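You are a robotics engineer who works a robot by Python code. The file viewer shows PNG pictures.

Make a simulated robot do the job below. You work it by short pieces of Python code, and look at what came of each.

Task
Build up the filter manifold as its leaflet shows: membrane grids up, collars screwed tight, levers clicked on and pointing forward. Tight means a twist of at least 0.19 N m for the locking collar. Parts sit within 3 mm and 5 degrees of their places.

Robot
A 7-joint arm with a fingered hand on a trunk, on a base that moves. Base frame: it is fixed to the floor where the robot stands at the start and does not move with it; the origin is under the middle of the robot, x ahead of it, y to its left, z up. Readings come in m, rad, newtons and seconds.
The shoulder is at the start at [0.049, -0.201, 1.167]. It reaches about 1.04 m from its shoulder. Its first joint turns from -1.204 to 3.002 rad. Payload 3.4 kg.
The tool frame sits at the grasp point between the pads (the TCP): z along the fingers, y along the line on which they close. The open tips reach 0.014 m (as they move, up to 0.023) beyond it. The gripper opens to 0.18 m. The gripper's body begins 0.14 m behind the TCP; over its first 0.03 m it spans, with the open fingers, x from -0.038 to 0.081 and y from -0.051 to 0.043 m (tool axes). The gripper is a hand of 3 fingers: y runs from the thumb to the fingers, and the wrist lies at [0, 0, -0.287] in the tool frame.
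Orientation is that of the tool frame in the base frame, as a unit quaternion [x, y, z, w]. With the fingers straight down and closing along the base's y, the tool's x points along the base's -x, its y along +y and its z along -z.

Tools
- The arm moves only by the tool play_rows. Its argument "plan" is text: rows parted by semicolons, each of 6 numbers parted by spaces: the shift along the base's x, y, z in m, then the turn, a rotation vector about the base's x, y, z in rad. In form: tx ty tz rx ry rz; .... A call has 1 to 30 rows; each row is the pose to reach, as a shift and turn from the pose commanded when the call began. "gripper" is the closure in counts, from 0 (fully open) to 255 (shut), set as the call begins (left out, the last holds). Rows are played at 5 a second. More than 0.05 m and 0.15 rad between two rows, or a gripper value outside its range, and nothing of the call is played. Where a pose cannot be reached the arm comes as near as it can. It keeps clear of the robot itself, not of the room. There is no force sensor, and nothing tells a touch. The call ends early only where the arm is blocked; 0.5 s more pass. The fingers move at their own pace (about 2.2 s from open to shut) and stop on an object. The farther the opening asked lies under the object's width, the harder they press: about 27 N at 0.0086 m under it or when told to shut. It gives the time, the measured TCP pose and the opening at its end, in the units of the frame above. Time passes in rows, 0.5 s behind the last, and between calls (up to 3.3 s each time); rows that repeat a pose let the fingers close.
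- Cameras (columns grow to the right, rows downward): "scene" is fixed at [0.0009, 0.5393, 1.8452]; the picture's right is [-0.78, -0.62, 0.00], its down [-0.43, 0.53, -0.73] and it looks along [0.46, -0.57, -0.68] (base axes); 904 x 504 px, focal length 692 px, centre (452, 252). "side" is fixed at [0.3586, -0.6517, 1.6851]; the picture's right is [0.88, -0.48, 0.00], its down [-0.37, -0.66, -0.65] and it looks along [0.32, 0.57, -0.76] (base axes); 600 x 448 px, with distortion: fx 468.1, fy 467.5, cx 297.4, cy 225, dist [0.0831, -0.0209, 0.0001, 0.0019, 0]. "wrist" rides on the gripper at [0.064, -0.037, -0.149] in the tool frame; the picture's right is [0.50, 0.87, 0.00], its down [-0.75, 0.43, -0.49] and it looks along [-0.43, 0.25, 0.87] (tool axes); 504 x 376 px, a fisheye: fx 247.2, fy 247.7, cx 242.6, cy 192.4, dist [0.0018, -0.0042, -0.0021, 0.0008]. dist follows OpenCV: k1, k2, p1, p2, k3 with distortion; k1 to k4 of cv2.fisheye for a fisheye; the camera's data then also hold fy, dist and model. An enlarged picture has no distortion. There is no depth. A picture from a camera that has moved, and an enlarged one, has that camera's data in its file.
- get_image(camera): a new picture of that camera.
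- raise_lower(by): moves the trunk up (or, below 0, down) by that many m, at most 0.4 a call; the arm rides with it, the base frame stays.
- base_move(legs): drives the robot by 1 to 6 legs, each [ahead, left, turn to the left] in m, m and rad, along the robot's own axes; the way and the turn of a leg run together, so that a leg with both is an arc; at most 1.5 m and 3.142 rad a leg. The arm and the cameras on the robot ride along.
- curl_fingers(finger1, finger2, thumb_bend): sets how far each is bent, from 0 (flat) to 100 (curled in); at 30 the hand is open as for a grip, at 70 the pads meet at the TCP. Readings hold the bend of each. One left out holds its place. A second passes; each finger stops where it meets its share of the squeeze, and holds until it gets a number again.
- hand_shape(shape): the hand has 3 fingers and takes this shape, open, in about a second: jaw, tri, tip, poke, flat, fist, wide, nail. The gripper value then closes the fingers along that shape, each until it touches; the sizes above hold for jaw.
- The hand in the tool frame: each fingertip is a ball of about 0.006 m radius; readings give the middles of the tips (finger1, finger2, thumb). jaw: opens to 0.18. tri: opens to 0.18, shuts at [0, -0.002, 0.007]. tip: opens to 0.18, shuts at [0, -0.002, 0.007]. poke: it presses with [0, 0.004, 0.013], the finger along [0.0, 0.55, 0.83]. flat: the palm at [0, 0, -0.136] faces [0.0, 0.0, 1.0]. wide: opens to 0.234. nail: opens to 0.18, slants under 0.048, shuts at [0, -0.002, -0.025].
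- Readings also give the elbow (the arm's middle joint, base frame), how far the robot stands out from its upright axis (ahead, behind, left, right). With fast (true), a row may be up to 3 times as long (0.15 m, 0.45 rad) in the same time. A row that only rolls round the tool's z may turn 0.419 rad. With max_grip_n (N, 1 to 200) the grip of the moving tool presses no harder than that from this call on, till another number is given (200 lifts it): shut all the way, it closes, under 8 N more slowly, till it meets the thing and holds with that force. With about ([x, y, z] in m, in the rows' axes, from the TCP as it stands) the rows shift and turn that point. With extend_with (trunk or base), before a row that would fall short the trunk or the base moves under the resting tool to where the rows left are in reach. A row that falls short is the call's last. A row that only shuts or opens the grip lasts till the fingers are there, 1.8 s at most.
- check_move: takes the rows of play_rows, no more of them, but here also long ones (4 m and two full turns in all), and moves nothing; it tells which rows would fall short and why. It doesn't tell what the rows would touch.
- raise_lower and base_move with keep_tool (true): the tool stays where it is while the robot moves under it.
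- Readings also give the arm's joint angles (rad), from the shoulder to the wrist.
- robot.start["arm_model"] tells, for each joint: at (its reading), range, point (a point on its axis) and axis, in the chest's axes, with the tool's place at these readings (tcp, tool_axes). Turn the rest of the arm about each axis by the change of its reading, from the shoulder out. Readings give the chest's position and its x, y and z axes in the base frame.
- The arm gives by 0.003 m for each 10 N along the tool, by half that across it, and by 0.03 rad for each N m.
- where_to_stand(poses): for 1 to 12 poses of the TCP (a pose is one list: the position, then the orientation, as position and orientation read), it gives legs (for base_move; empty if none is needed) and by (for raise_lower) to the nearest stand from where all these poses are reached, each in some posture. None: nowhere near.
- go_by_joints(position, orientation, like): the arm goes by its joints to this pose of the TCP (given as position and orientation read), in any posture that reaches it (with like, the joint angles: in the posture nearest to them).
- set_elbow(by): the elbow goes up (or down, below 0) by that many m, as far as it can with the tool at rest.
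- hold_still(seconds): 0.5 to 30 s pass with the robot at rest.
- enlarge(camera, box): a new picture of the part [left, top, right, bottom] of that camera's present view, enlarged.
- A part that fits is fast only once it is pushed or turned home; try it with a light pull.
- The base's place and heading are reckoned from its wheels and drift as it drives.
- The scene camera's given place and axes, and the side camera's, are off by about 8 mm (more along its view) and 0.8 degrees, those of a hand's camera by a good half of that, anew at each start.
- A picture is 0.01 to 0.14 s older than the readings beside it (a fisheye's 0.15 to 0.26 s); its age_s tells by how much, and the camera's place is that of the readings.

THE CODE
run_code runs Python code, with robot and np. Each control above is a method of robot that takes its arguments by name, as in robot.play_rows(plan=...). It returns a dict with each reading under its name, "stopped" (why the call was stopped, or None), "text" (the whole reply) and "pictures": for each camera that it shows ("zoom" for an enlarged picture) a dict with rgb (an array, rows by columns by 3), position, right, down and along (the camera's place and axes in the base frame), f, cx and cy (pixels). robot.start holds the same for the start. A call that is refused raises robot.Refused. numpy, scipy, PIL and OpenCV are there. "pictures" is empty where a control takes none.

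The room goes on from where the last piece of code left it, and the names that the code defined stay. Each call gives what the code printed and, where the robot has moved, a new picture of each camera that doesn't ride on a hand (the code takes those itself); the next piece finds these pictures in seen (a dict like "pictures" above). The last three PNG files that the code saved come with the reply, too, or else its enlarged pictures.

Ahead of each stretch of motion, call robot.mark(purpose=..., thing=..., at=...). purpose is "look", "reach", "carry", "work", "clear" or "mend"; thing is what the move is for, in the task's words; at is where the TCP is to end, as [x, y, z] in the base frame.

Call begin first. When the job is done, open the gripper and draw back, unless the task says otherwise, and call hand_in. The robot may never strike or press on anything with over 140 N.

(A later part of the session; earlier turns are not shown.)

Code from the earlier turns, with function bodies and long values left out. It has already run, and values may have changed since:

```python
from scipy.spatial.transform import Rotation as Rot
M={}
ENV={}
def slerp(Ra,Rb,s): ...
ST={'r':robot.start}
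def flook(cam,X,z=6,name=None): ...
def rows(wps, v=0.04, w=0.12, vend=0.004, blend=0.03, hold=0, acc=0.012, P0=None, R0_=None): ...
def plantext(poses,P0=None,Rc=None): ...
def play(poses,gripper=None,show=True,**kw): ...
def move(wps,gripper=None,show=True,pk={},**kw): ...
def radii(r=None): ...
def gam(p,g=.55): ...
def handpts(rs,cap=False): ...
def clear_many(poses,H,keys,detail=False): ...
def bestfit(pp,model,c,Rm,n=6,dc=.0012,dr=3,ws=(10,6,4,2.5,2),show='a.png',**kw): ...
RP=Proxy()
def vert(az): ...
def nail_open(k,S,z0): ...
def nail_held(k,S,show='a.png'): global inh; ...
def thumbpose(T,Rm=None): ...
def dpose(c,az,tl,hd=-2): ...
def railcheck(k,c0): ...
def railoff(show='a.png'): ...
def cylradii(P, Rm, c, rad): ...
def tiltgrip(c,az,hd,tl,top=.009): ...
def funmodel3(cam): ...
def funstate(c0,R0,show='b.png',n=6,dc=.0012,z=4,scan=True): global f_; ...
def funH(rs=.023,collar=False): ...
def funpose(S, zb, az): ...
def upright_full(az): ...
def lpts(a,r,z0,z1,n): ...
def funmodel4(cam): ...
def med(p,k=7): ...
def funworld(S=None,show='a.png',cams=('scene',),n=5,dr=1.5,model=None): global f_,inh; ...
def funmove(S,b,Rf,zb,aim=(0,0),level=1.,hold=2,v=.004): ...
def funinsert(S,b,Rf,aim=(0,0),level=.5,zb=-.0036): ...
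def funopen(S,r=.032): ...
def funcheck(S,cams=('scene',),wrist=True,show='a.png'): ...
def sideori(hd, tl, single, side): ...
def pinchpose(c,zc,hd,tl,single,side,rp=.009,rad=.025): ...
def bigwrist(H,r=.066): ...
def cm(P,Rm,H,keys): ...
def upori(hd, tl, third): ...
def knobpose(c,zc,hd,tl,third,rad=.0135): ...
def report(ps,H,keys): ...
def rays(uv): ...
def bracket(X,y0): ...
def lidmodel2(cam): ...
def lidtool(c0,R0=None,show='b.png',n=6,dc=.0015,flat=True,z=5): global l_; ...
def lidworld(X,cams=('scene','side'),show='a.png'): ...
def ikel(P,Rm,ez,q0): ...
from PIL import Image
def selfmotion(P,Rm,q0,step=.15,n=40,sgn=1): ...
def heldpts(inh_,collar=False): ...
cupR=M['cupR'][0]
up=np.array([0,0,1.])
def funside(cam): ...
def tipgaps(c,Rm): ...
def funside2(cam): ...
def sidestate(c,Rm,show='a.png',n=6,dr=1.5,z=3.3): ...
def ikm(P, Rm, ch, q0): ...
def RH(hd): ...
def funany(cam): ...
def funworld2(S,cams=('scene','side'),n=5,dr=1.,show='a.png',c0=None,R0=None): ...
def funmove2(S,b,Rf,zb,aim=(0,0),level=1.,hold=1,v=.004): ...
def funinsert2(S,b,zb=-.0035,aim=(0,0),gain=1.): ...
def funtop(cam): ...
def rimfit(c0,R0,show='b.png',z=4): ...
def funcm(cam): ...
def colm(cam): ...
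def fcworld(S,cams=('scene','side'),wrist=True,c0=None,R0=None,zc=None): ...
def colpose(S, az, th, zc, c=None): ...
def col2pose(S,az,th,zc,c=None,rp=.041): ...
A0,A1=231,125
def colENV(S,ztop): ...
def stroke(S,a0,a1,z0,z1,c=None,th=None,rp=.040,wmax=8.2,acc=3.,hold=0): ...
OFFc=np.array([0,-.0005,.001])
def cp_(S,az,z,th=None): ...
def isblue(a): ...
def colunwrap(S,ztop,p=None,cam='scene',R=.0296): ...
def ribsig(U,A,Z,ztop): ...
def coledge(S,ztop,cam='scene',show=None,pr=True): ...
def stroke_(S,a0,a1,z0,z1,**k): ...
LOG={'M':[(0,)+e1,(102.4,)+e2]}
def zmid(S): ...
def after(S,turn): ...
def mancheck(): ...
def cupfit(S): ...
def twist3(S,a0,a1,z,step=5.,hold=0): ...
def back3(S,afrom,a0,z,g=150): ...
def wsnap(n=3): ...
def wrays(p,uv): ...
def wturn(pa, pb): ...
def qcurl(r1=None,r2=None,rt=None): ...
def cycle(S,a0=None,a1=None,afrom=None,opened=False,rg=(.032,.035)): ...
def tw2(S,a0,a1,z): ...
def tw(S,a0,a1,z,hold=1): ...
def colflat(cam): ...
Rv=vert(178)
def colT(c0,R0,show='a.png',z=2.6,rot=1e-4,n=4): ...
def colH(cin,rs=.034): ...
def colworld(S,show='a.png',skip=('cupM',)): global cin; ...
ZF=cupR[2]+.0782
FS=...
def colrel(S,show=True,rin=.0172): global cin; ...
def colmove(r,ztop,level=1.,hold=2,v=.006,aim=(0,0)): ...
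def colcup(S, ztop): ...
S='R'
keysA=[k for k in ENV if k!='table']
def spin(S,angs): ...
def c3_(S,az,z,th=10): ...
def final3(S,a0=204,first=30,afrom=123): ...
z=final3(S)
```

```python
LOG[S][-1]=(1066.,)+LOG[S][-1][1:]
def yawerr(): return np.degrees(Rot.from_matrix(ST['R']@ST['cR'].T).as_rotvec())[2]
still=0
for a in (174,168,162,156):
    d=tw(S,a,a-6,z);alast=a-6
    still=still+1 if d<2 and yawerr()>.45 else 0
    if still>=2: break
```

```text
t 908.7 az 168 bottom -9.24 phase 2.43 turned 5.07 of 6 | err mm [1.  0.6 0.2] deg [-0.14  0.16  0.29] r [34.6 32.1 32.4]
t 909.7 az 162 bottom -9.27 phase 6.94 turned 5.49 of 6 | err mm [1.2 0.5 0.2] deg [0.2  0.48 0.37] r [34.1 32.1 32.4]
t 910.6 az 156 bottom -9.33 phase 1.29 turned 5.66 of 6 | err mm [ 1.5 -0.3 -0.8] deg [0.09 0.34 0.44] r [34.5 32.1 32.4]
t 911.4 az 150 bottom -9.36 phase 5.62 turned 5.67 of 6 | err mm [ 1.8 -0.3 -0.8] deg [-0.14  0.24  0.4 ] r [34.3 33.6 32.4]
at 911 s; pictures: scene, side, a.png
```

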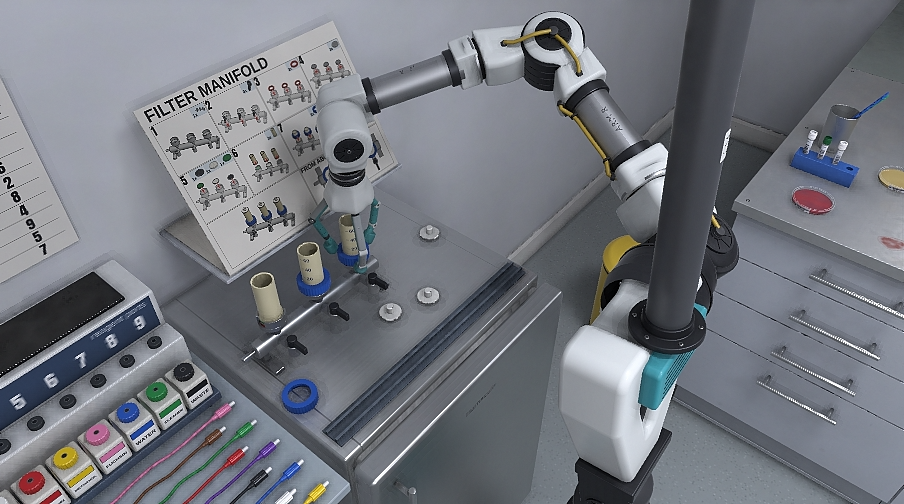

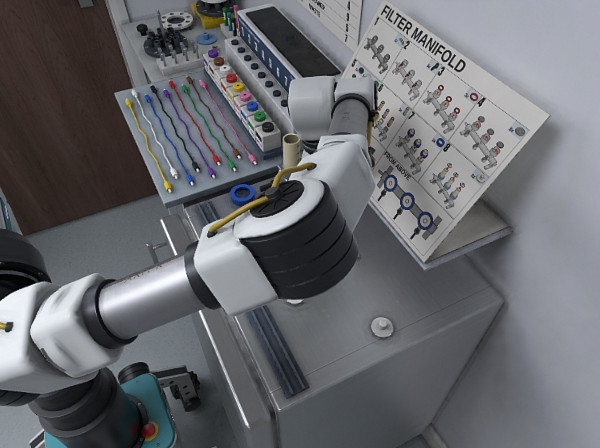

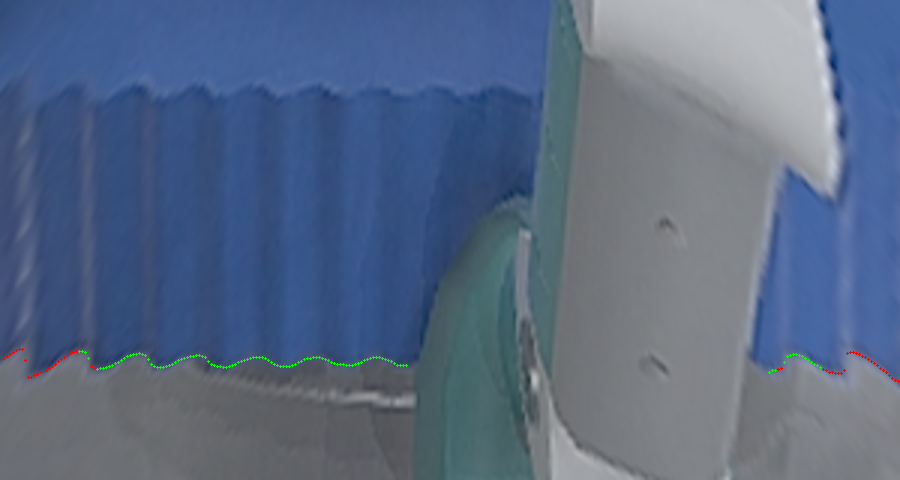

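```python
def release3(S,g=152):
    wa=wsnap();play([(ST['cP'],ST['cR'])]*2,gripper=g,show=False);wb=wsnap();x=wturn(wa,wb);print('twist held about %.2f N m'%(-x[5]/.03),'yaw err now %.2f'%yawerr());return x
release3(S)
play([c3_(S,x,z) for x in np.linspace(150,198,7)[1:]],show=False);e=coledge(S,z+.009);LOG[S].append((1088,)+e)
play([c3_(S,198,z)],gripper=255,show=False);print(radii(),yawerr())
still=0
for a in (198,192,186,180,174):
    d=tw(S,a,a-6,z);alast=a-6
    still=still+1 if d<2 and yawerr()>.45 else 0
    if still>=2 or yawerr()>.95: break
```

```text
hand moved mm [-0.59 -1.91 -0.36] deg [ 0.06   0.045 -1.95 ] 228 med res 0.31
twist held about 1.13 N m yaw err now 0.04
t 914.4 collar R bottom -9.36 mm phase 5.46 amp 0.29 slope -0.01 n 243
(array([0.0345, 0.0316, 0.0335]), array([0.0067, 0.006 , 0.0057])) -0.09617228113826642
t 916.9 az 192 bottom -9.34 phase 5.38 turned 0.08 of 6 | err mm [0.8 0.1 0.2] deg [-0.11  0.25  0.45] r [34.6 30.8 33.5]
t 918.0 az 186 bottom -9.35 phase 4.22 turned 1.16 of 6 | err mm [ 1.2 -0.2  0.2] deg [0.06 0.4  0.75] r [33.7 31.2 33.5]
t 919.0 az 180 bottom -9.36 phase 4.14 turned 0.08 of 6 | err mm [ 3.6 -2.3 -0.2] deg [-0.55  0.24  1.14] r [31.9 32.6 34.9]
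at 919 s; pictures: scene, side, a.png
```

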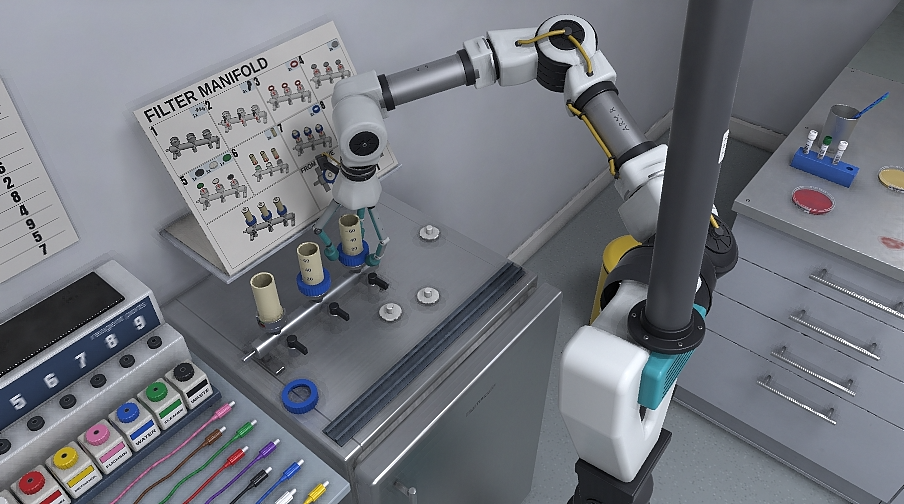

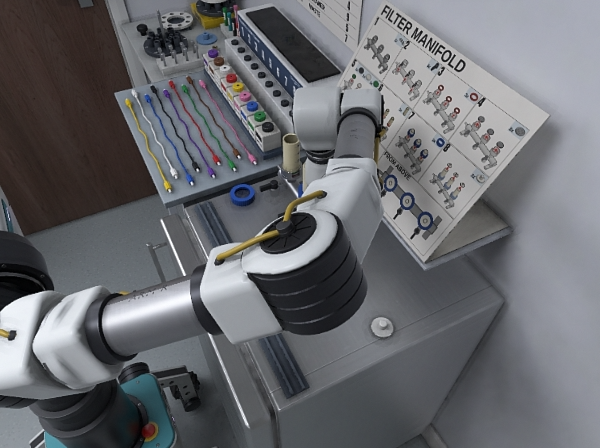

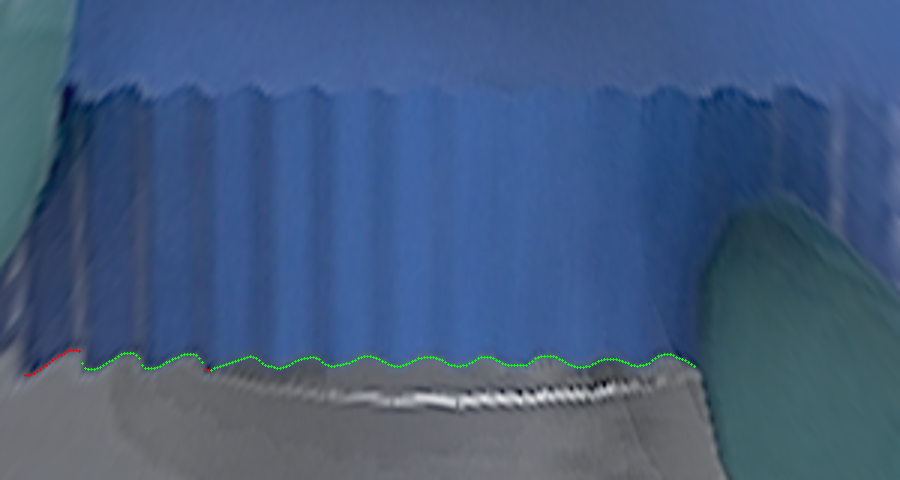

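```python
RP.mark(purpose='clear',thing='locking collar on cup R',at=[float(v) for v in ST['cP']])
release3(S);e=coledge(S,z+.009);print(radii())
colENV('R',cupR[2]+.009);keysA=[k for k in ENV if k!='table']
c1=M['col1'][0];H42=bigwrist(handpts(np.ones(3)*.043))
for az in (134,142,150,158):
    Rg=vert(az);Pg=c1+[0,0,-.009+.007]-OFFc
    w=[(ST['cP']+up*.03,slerp(ST['cR'],Rv,.3)),(np.array([.64,-.108,.995]),Rv),(Pg+up*.10+[-.012,-.03,0],vert(az+4)),(Pg+up*.03,Rg)]
    ps=rows(w,v=.04,w=.13,acc=.012,hold=2);print(az,end=' ');report(ps+[(Pg,Rg)],H42,[k for k in keysA if k not in('table2','col1')])
```

```text
hand moved mm [-0.72  1.41  0.94] deg [ 0.152 -0.1   -1.439] 191 med res 0.16
twist held about 0.84 N m yaw err now 0.13
t 920.4 collar R bottom -9.38 mm phase 4.30 amp 0.29 slope 0.02 n 242
(array([0.0426, 0.0429, 0.0418]), array([0.0071, 0.0078, 0.0071]))
134 shelf 26 f0b@0 | foot1 21 f2c@16 | cupR 12 f1c@0 | funL 25 cam@16 | funR 14 f0c@2 | funM 15 f2b@2 | colM 29 f2c@0 | colR 7 f1c@0 | 17 rows
142 shelf 26 f0b@0 | foot1 27 f2c@16 | cupR 12 f1c@0 | levL 29 f0c@13 | funL 18 cam@16 | funR 14 f0c@2 | funM 15 f2b@2 | colM 29 f2c@0 | colR 7 f1c@0 | 17 rows
150 shelf 26 f0b@0 | cupR 12 f1c@0 | levL 22 f0c@13 | funL 13 cam@16 | funR 14 f0c@2 | funM 15 f2b@2 | colM 29 f2c@0 | colR 7 f1c@0 | 17 rows
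158 shelf 26 f0b@0 | cupR 12 f1c@0 | levL 14 f0b@16 | rail 28 f1c@16 | funL 13 cam@16 | funR 14 f0c@2 | funM 15 f2b@2 | colM 29 f2c@0 | colR 7 f1c@0 | 17 rows
at 920 s; pictures: scene, side, 3654_zoom.png
```

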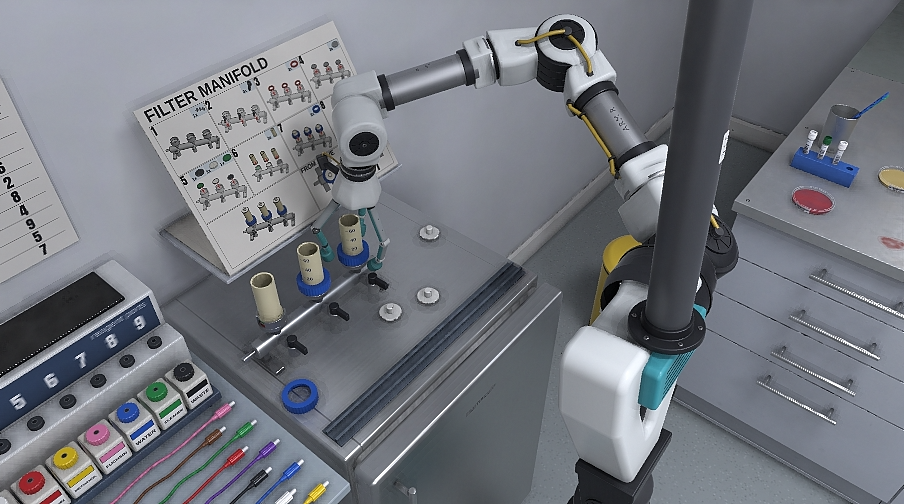

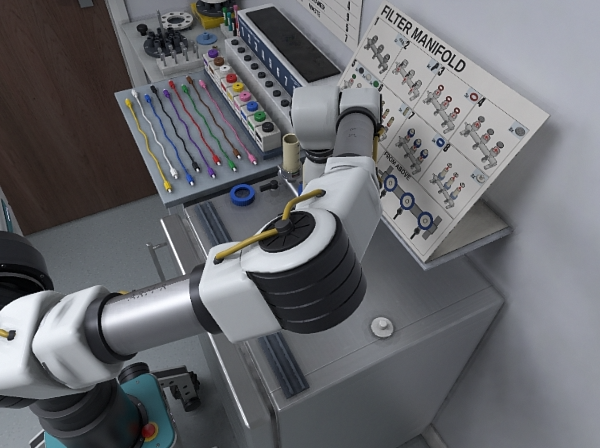

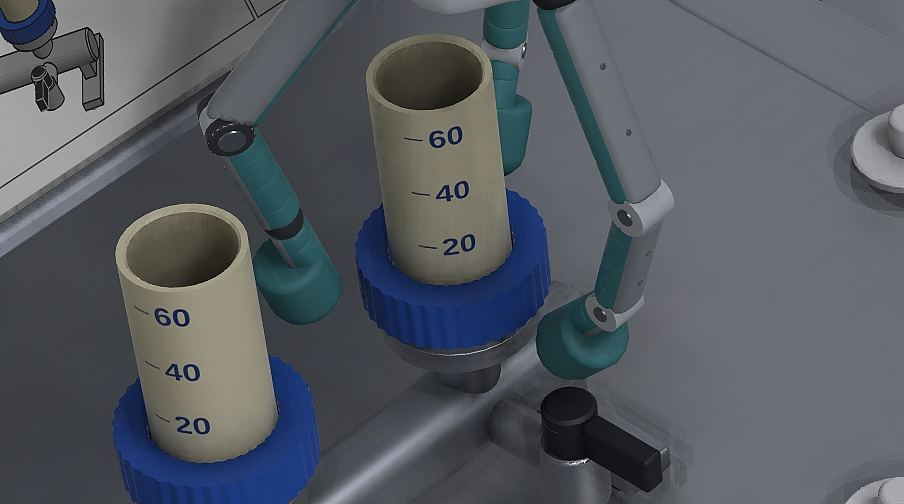

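```python
az=142;Rg=vert(az);Pg=c1+[0,0,-.009+.007]-OFFc
RP.mark(purpose='reach',thing='third locking collar',at=[float(v) for v in Pg])
w=[(ST['cP']+up*.03,slerp(ST['cR'],Rv,.3)),(np.array([.64,-.108,.995]),Rv),(Pg+up*.10+[-.012,-.03,0],vert(az+4)),(Pg+up*.03,Rg)]
ps=rows(w,v=.04,w=.13,acc=.012,hold=2)
play(ps);print(radii())
o=colT(ST['cR'].T@(c1-ST['cP']-OFFc),ST['cR'].T)
```

```text
t 923.8 stop None P [0.6261 0.1327 0.8961] open 0.0725 bend [54.0, 54.0, 54.0] q [2.06, -0.09, -2.09, 1.28, -1.0, 1.2, 0.79] | err mm [ 0.4 -2.   0.4] deg [ 0.06  0.09 -0.2 ]
(array([0.0426, 0.0429, 0.0418]), array([0.0071, 0.0078, 0.0071]))
t 923.8 collar top in tool [-1.5 -0.3 27.3] axis [0. 0.] (115, 0.87) gaps [8.  5.8 5.5] tips below top [-20.2 -19.5 -20.2]
at 924 s; pictures: scene, side, a.png
```

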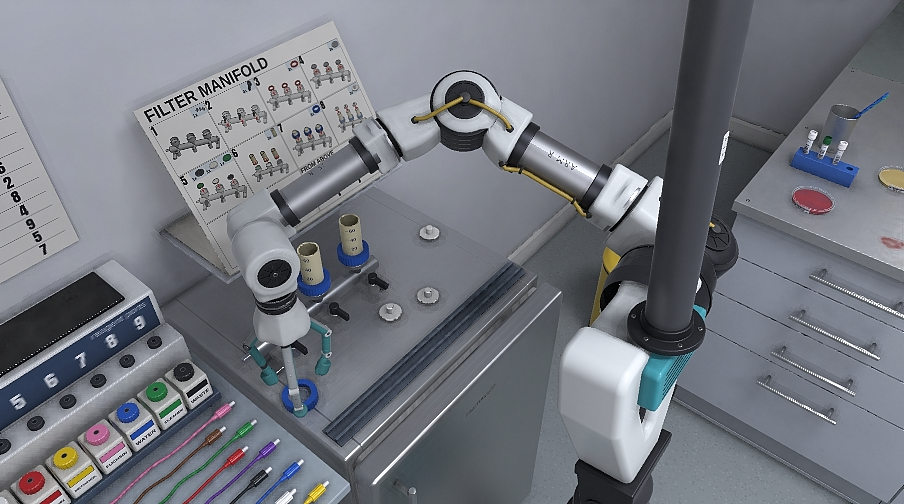

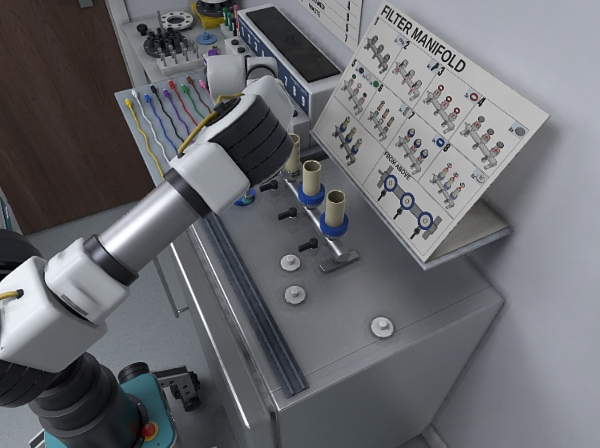

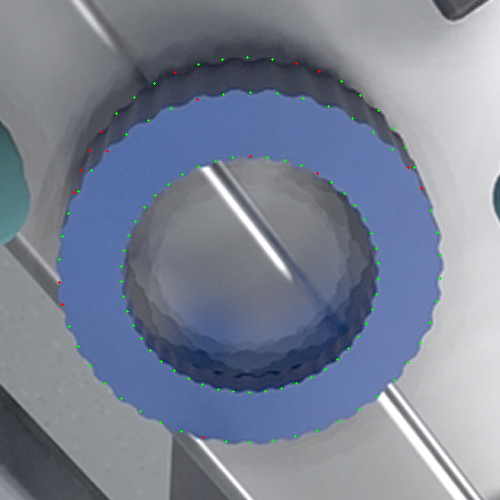

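```python
Pg=ST['cP']+ST['cR']@np.array([o[0][0],o[0][1],0])-up*(.0200+.0097)
move([(Pg+up*.012,Rg),(Pg,Rg)],v=.012,acc=.006,vend=.003)
play([(Pg,Rg)],gripper=255,max_grip_n=10);print(radii())
o=colT(np.array([0,0,-.003]),ST['cR'].T,show=None)
ENV.pop('col1');keysA=[k for k in ENV if k!='table']
cin=(o[0],o[1]);cupL=M['cupL'][0]
ftop=np.array([*(FS['L'][:2]+[.0007,-.0006]),ZF]);M['funL']=(ftop,.019)
Pc=ftop+[0,0,.0188+.006]-Rv@cin[0]-OFFc
RP.mark(purpose='carry',thing='locking collar over the funnel in cup L',at=[float(v) for v in cupL+[0,0,.012]])
w=[(Pg+up*.09,Rg),(np.array([.645,.115,1.05]),vert(162)),(np.array([.70,.09,1.064]),Rv),(Pc,Rv)]
ps=rows(w,v=.035,w=.13,acc=.007,vend=.003,hold=2)
report(ps,colH(cin),keysA);m=min(clear_many(ps[1:],colH(cin),[k for k in keysA if k!='table2'],True));print(m)
if m[0]>4 and np.linalg.norm(o[0][:2])<.004 and -.006<o[0][2]<0:
    play(ps);print(radii())
    rr=colrel('L',rin=.0186)
```

```text
t 925.4 stop None P [0.6262 0.1348 0.867 ] open 0.0725 bend [54.0, 54.0, 54.0] q [2.02, -0.11, -2.11, 1.28, -1.03, 1.17, 0.8] | err mm [ 0.8 -1.4  1. ] deg [ 0.16  0.03 -0.2 ]
t 927.0 stop None P [0.6261 0.1345 0.8668] open 0.0547 bend [57.0, 59.0, 58.0] q [2.02, -0.11, -2.11, 1.28, -1.03, 1.17, 0.8] | err mm [ 0.7 -1.7  0.8] deg [ 0.16  0.03 -0.2 ]
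(array([0.0344, 0.0325, 0.0325]), array([0.0072, 0.0069, 0.0073]))
t 927.0 collar top in tool [ 0.4  1.9 -2.5] axis [-0. -0.] (111, 0.73) gaps [-2.9 -4.  -1.6] tips below top [9.7 9.4 9.8]
levL 26 held@3 | funL 6 held@13 | table2 6 held@0 | 17 rows
(6.2, 'funL', 'held')
t 930.5 stop None P [0.7399 0.0816 1.051 ] open 0.0548 bend [57.0, 59.0, 58.0] q [2.11, -0.06, -1.94, 0.83, -0.99, 1.6, -0.2] | err mm [ 2.2 -1.6  0.2] deg [-0.19  0.18  0.1 ]
(array([0.0357, 0.0312, 0.0325]), array([0.0063, 0.007 , 0.0073]))
t 930.5 collar-funnel mm [ 2.28 -1.19 25.65] res [ 0.07  0.11 -0.03 -0.07 -0.11 -0.    0.15] wrist [ 0.9 -1.4 22.9] (45, 1.0) scene [ 5.2 -2.9 22.4] (106, 0.8) funnel side shift [-0.07  0.01 -0.  ] tilt [-0.09 -0.74]
at 931 s; pictures: scene, side, a.png, b.png
```

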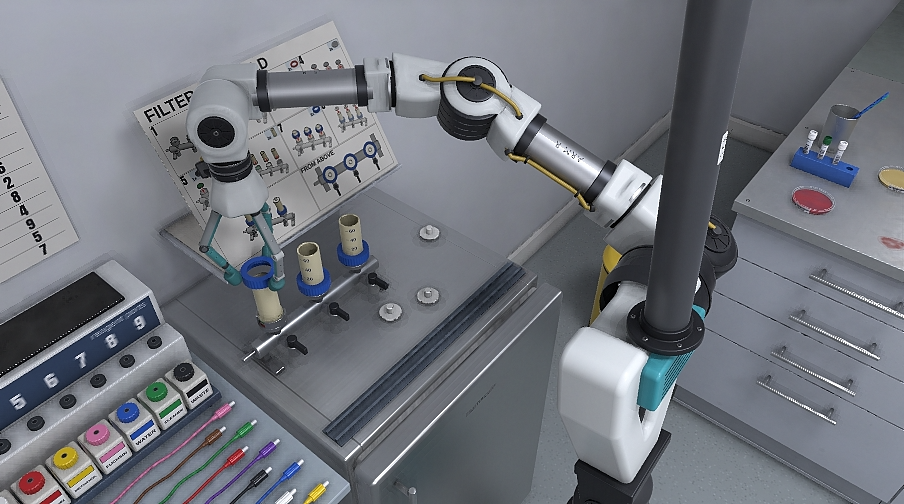

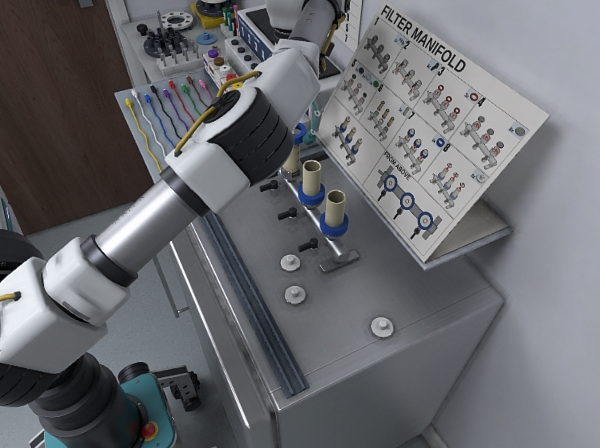

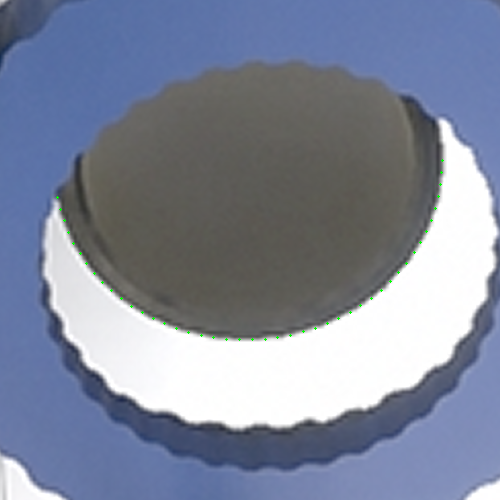

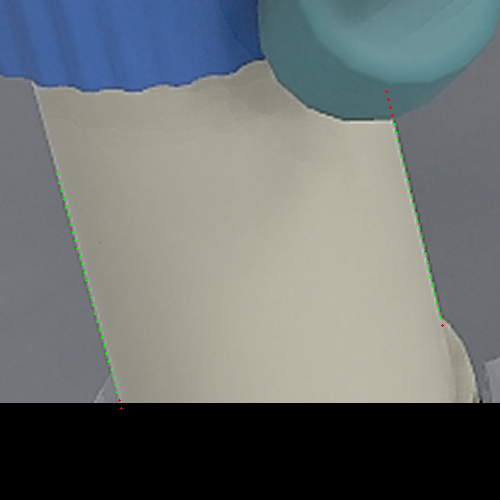

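```python
colmove(rr,.0100,level=.7)
rr=colrel('L',rin=.0186)
```

```text
t 931.8 stop None P [0.7385 0.0839 1.0353] open 0.0548 bend [57.0, 59.0, 58.0] q [2.09, -0.06, -1.95, 0.86, -1.01, 1.57, -0.18] | err mm [ 3.  -0.5  0.2] deg [-0.1  -0.12 -0.01]
t 931.8 collar-funnel mm [0.58 0.49 9.46] res [ 0.07  0.19 -0.04 -0.07 -0.19  0.04  0.  ] wrist [-0.8  0.2  6.9] (46, 1.0) scene [ 2.1 -0.2  7.8] (105, 0.75) funnel side shift [-0.06  0.01 -0.  ] tilt [-0.05 -0.64]
at 932 s; pictures: scene, side, a.png, b.png
```

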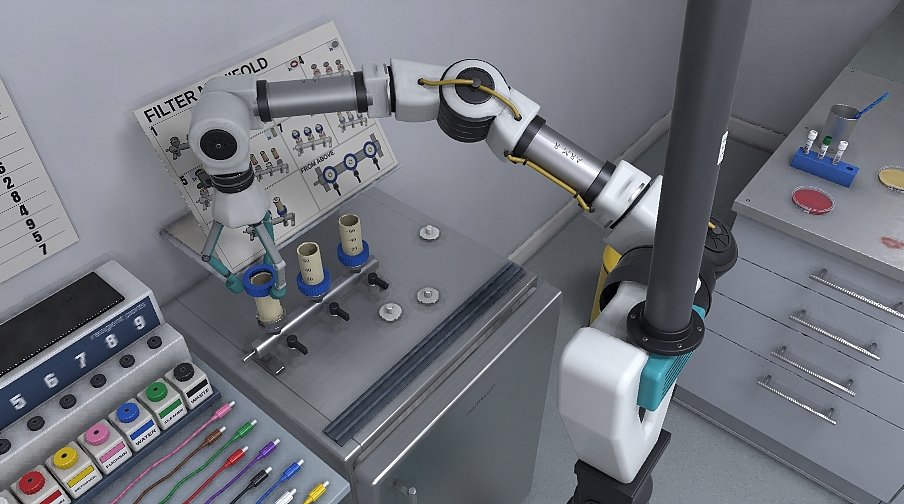

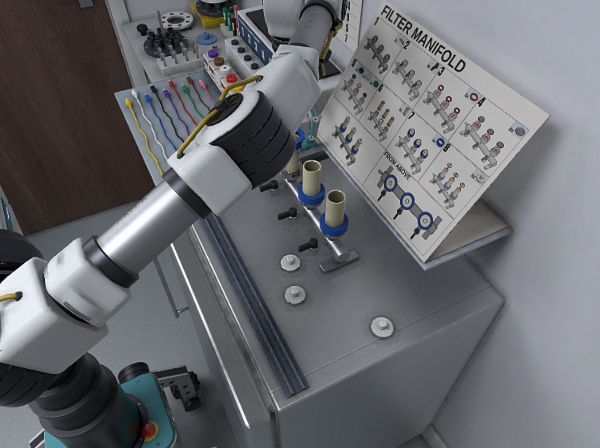

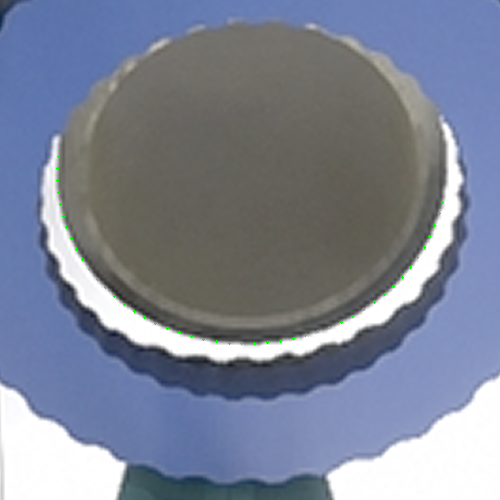

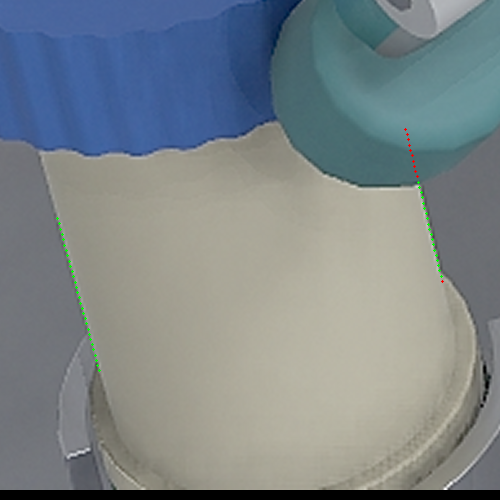

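```python
P0=ST['cP']-np.array([rr[0],rr[1]*.9,0])
play([(P0-up*z,ST['cR']) for z in (.0005,.001,.0025,.0045,.007,.010,.013,.016,.016,.016)]);print(radii())
o_=colT(cin[0],cin[1],rot=.1)
ps_=flook('scene',ftop-[0,0,.03],6);Image.fromarray(gam(ps_,.7)).save('/tmp/c.png')
def colcup2(S,ztop):
    c=M['cup'+S][0];pp=[flook(k,c+[0,0,max(ztop-.01,.02)],6) for k in ('scene','side')]
    o=bestfit(pp,colm,c+[0,0,ztop],np.eye(3),n=4,dc=.0008,dr=1e-4,ws=(8,5,3,2.5),rotprior=.004,posprior=.002,show='b.png');print('collar top vs cup (both fixed cameras)',((o[0]-c)*1000).round(2),o[2]);return o[0]-c
d_=colcup2('L',.0782-.0065)
```

```text
t 934.2 stop None P [0.7367 0.0819 1.02  ] open 0.0544 bend [57.0, 59.0, 58.0] q [2.08, -0.05, -1.95, 0.89, -1.02, 1.54, -0.16] | err mm [ 1.8 -2.1  0.9] deg [-0.07 -0.01 -0.12]
(array([0.0351, 0.0321, 0.0325]), array([0.0071, 0.0075, 0.0073]))
t 934.2 collar top in tool [ 0.9  1.4 -3.1] axis [-0.2  0. ] (107, 0.66) gaps [-2.3 -3.9 -2.1] tips below top [10.1 10.7 10.4]
collar top vs cup (both fixed cameras) [ 0.47 -0.29 70.58] (61, 0.66)
at 934 s; pictures: scene, side, a.png, c.png, b.png
```

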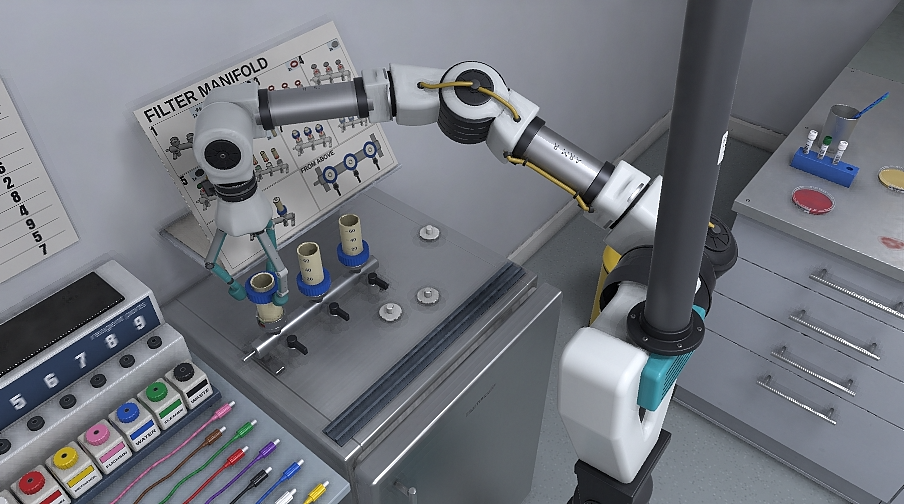

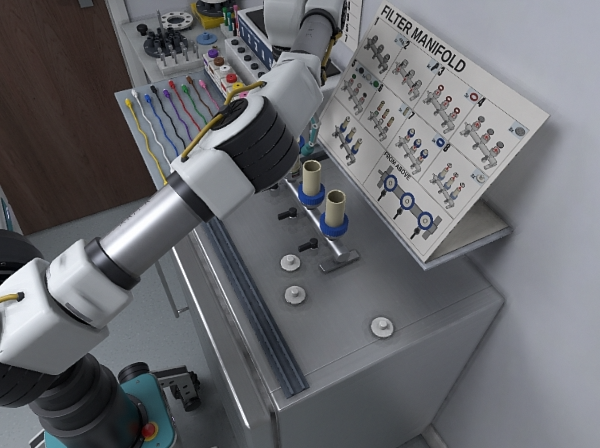

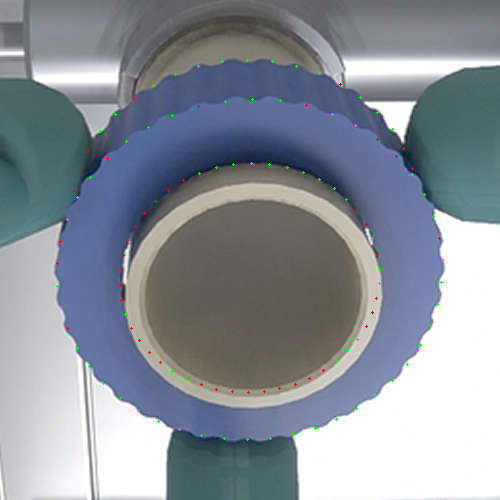

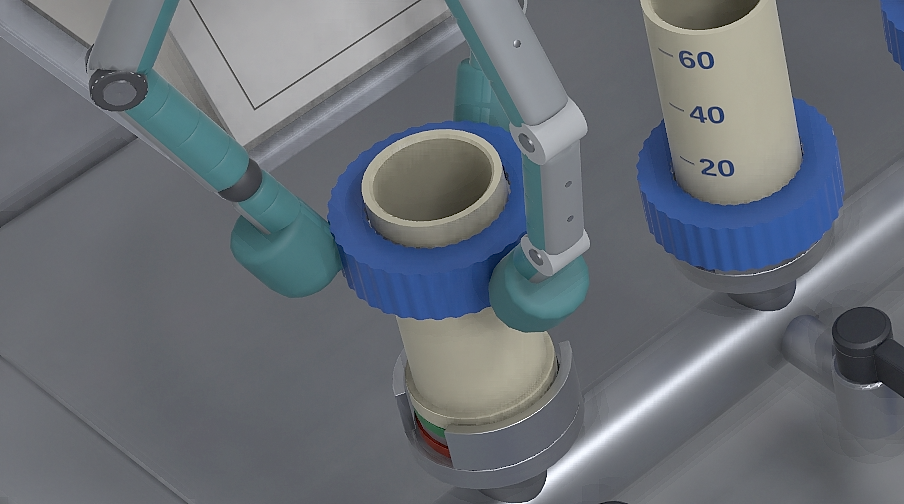

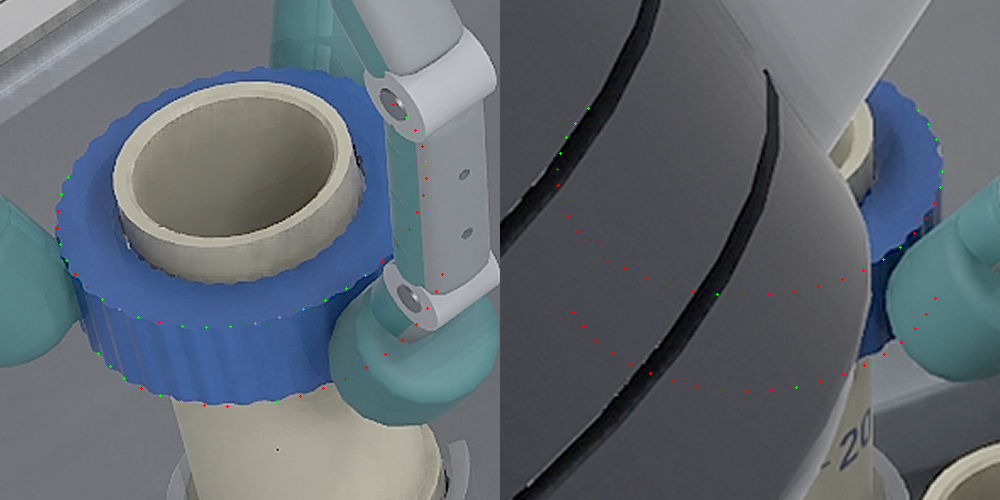

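```python
move([(ST['cP']+[-.0008,.0002,-.0498],ST['cR'])],v=.012,acc=.004,vend=.003,hold=2);print(radii())
colcup('L',(ST['cP']+OFFc+ST['cR']@cin[0]-cupL)[2]);d_=colcup2('L',.0208)
```

```text
t 936.0 stop None P [0.7359 0.0828 0.9702] open 0.0541 bend [57.0, 59.0, 58.0] q [2.01, -0.04, -1.97, 0.93, -1.06, 1.47, -0.13] | err mm [ 1.8 -1.4  0.9] deg [-0.03  0.1  -0.01]
(array([0.0362, 0.0317, 0.0325]), array([0.0073, 0.0073, 0.0073]))
t 936.0 scene: collar top [ 1.59 -0.3  19.57] at assumed z [-0.22  0.81 21.77] (44, 0.61) | funnel top shift [-1.21  0.18  0.  ] tilt [-0.64  0.48]
collar top vs cup (both fixed cameras) [ 1.71 -0.41 19.39] (55, 0.6)
at 936 s; pictures: scene, side, a.png, b.png, b.png
```

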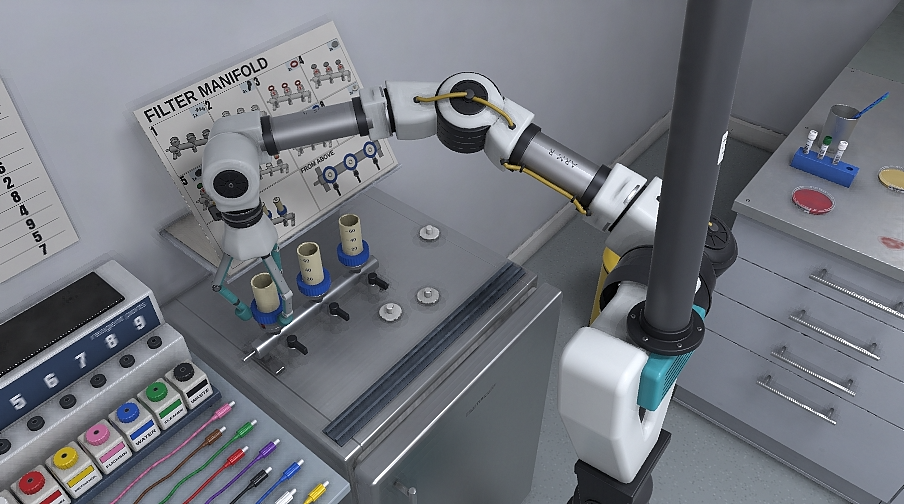

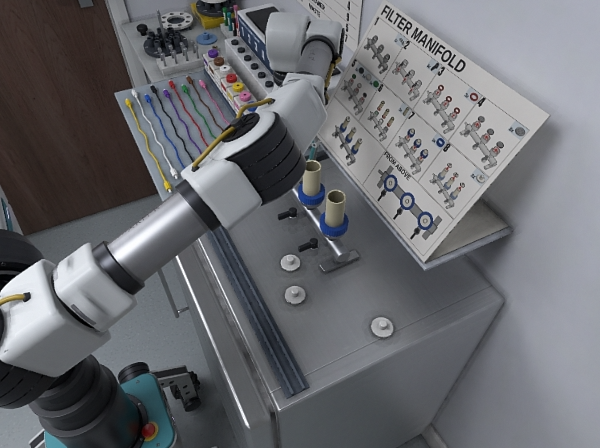

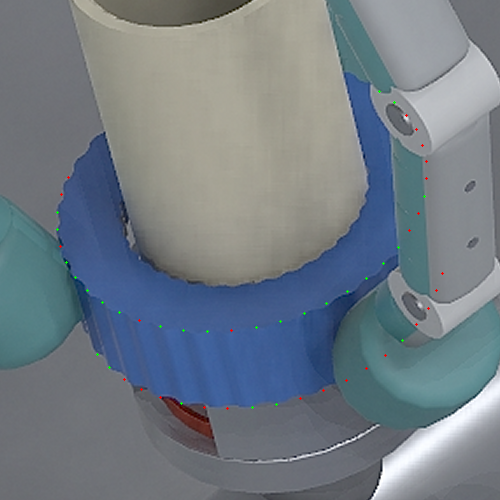

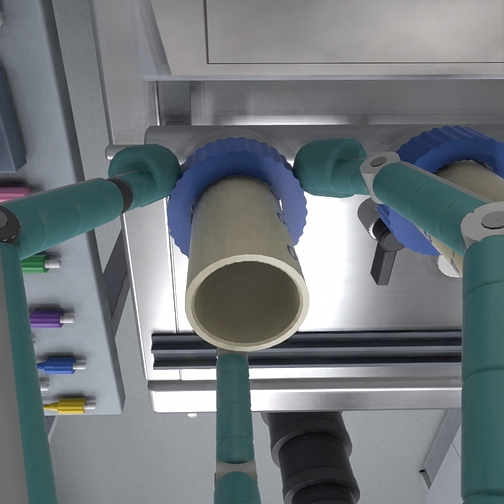

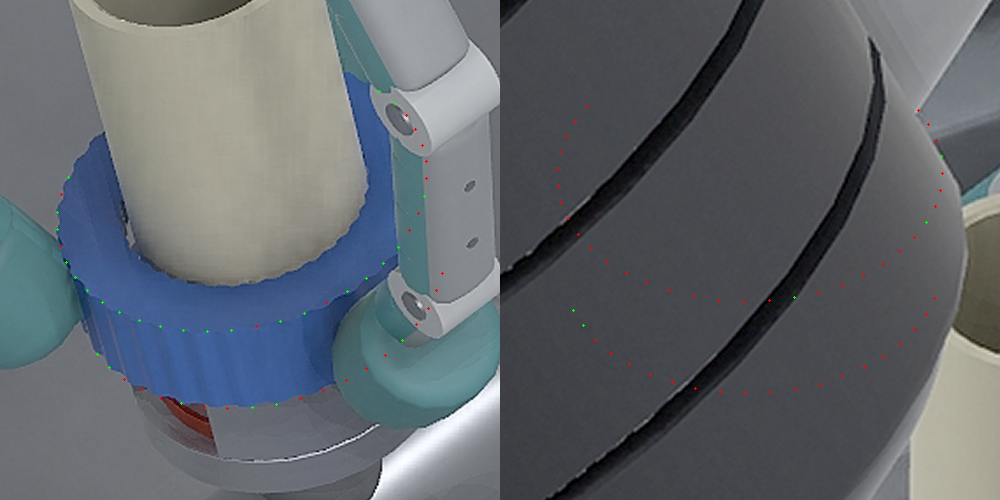

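```python
P0=ST['cP']-np.array([.0005,.0003,0])
play([(P0-up*z,ST['cR']) for z in (0,.001,.0025,.004,.0060,.0060,.0060)]);print(radii())
colcup('L',.0149);e=coledge('L',cupL[2]+.0149,show='c.png')
```

```text
t 937.5 stop None P [0.7358 0.0823 0.9639] open 0.0545 bend [57.0, 59.0, 58.0] q [2.01, -0.04, -2.0, 0.94, -1.04, 1.45, -0.13] | err mm [ 2.2 -1.6  0.6] deg [-0.07 -0.01 -0.01]
(array([0.0362, 0.0317, 0.0325]), array([0.0073, 0.0073, 0.0073]))
t 937.5 scene: collar top [ 1.82 -0.81 12.85] at assumed z [ 0.13  0.22 14.9 ] (48, 0.69) | funnel top shift [-1.25  0.21  0.  ] tilt [-0.31  0.3 ]
t 937.5 collar L bottom -3.27 mm phase 8.87 amp 0.36 slope 0.04 n 148
at 938 s; pictures: scene, side, a.png, b.png, c.png
```

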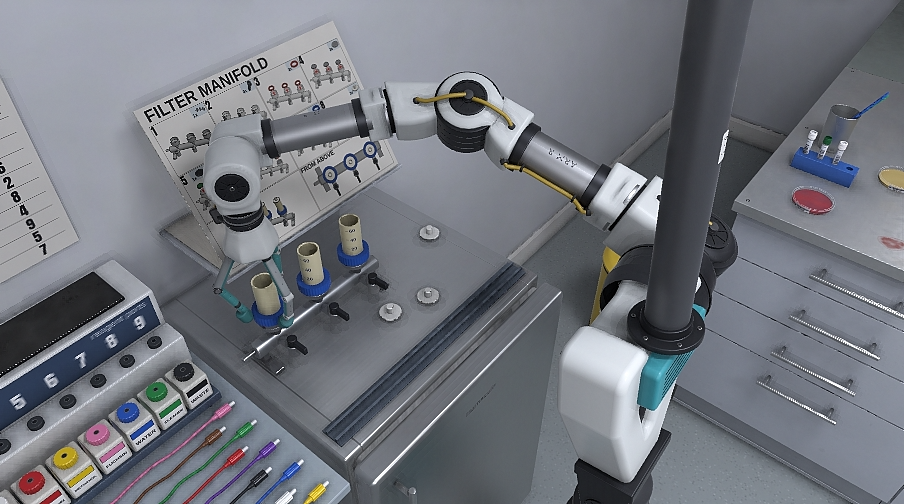

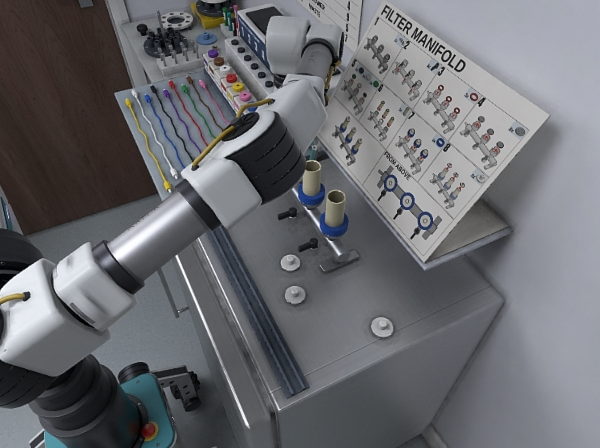

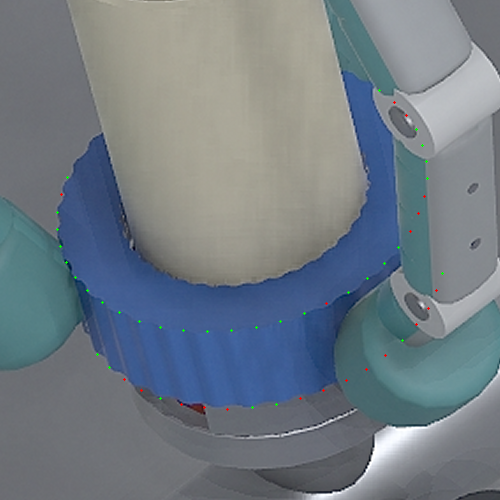

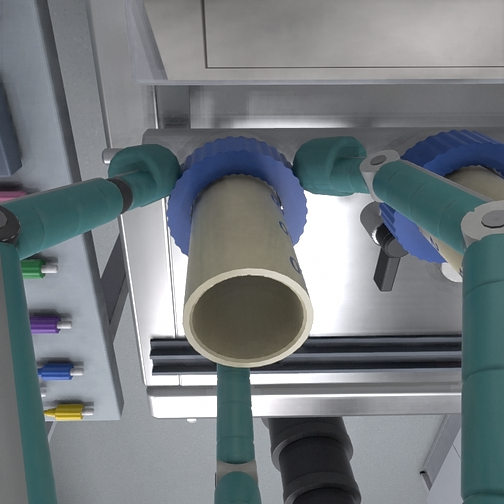

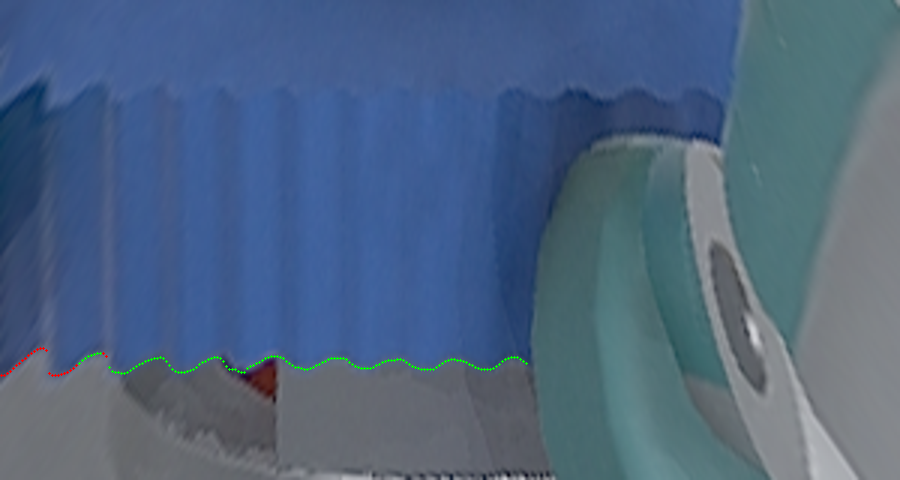

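```python
S='L';LOG[S]=[(0,)+e];colENV('L',cupL[2]+.0149);keysA=[k for k in ENV if k!='table']
o_=rimfit(ST['cR'].T@(np.array([*cupL[:2],ZF])-ST['cP']-OFFc),ST['cR'].T,show='b.png',z=2.2)
print('implied offset from funnel rim',((np.array([*cupL[:2],ZF])-ST['cP']-ST['cR']@o_[0])*1000).round(2),'from collar',((cupL+[0,0,.0149]-ST['cP']-ST['cR']@cin[0])*1000).round(2))
z=zmid(S)
pst=stroke_(S,A0,A1,z,z-.006);report(pst,bigwrist(handpts(np.array([.047,.0265,.047]))),keysA)
print(RP.check_move(plan=plantext([cp_(S,200,z),cp_(S,A0,z)]+pst))['text'])
```

```text
rim in tool [  1.3   1.8 -65.9] (88, 0.67) ('gap', array([9.7, 7. , 8.7]), 'az', array([-60.6, 174.5,  58.9]), 'below rim', array([73. , 73.2, 73.5]))
implied offset from funnel rim [ 2.39 -0.91  0.21] from collar [ 2.71 -0.69  0.13]
shelf 9 f0b@0 | leaflet 14 f0b@0 | cupL 9 f0c@8 | valveL 30 f1c@8 | cupM 26 f0c@7 | levL 13 f1c@8 | funL 15 f0c@0 | brL 14 f0b@0 | funM 12 f0b@6 | colM 18 f0c@7 | colL 4 f0c@6 | 15 rows
every row is in reach
fingertips at the last pose, as now bent (base frame): [[0.697, 0.078, 0.95], [0.695, 0.134, 0.935], [0.744, 0.114, 0.949]]
at 938 s; pictures: scene, side, b.png
```

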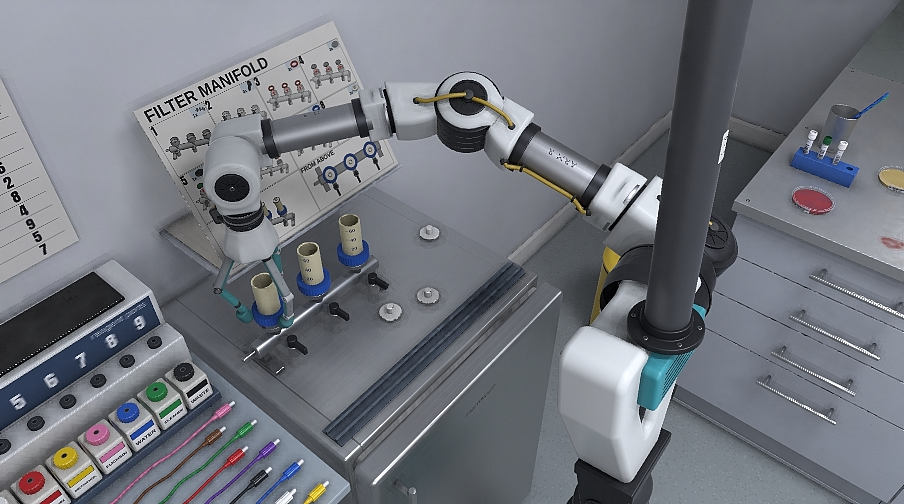

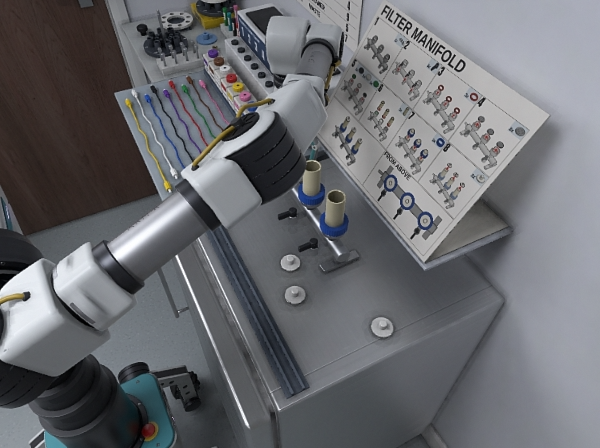

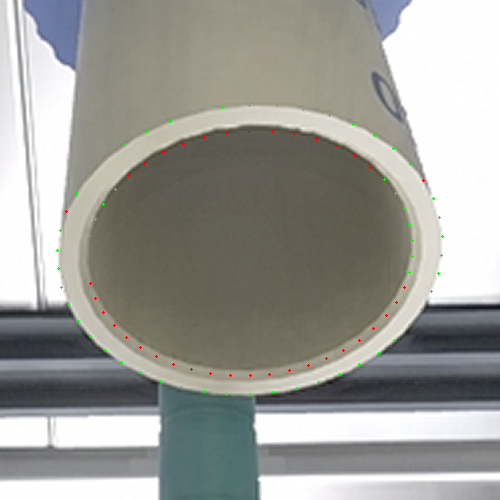

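```python
OFFc=np.array([.0012,-.0009,.0005])
RP.mark(purpose='work',thing='locking collar on cup L: screw it down',at=[float(v) for v in c3_(S,170,z-.006)[0]])
play(spin(S,(-3,-8,-12)),show=False);after(S,12)
ps=rows([(cp_(S,192,z,12)[0]*.7+c3_(S,192,z)[0]*.3,cp_(S,192,z,12)[1]),cp_(S,A0,z)],v=.04,w=.14,acc=.02,vend=.01)
report(ps,bigwrist(handpts(np.array([.047,.039,.047]))),keysA)
qcurl(.046,.038,.046);play(ps,show=False,max_grip_n=20)
qcurl(.032,.025,.035)
play(stroke_(S,A0,A1,z,z-.0006,acc=4.2),show=False);d=after(S,A0-A1)
```

```text
t 938.5 collar L bottom -3.30 (sank 0.03) phase 7.93 turned 0.9 of 12, total 1 | err mm [ 1.8 -1.6  0.6] deg [ 0.28 -0.08  0.14] r [35.  31.7 32.5] None
shelf 8 f0b@10 | leaflet 13 f0b@10 | cupL 9 f0c@10 | cupM 27 f0c@0 | levL 22 f1c@4 | funL 14 f0c@10 | brL 12 f0b@10 | funM 15 f0b@0 | colM 19 f0c@0 | colL 3 f0c@10 | 11 rows
t 946.6 collar L bottom -4.01 (sank 0.72) phase 2.80 turned 125.1 of 106, total 126 | err mm [ 2.8 -2.   2.3] deg [ 0.12  0.04 -0.05] r [39.5 27.1 37. ] None
at 947 s; pictures: scene, side, a.png
```

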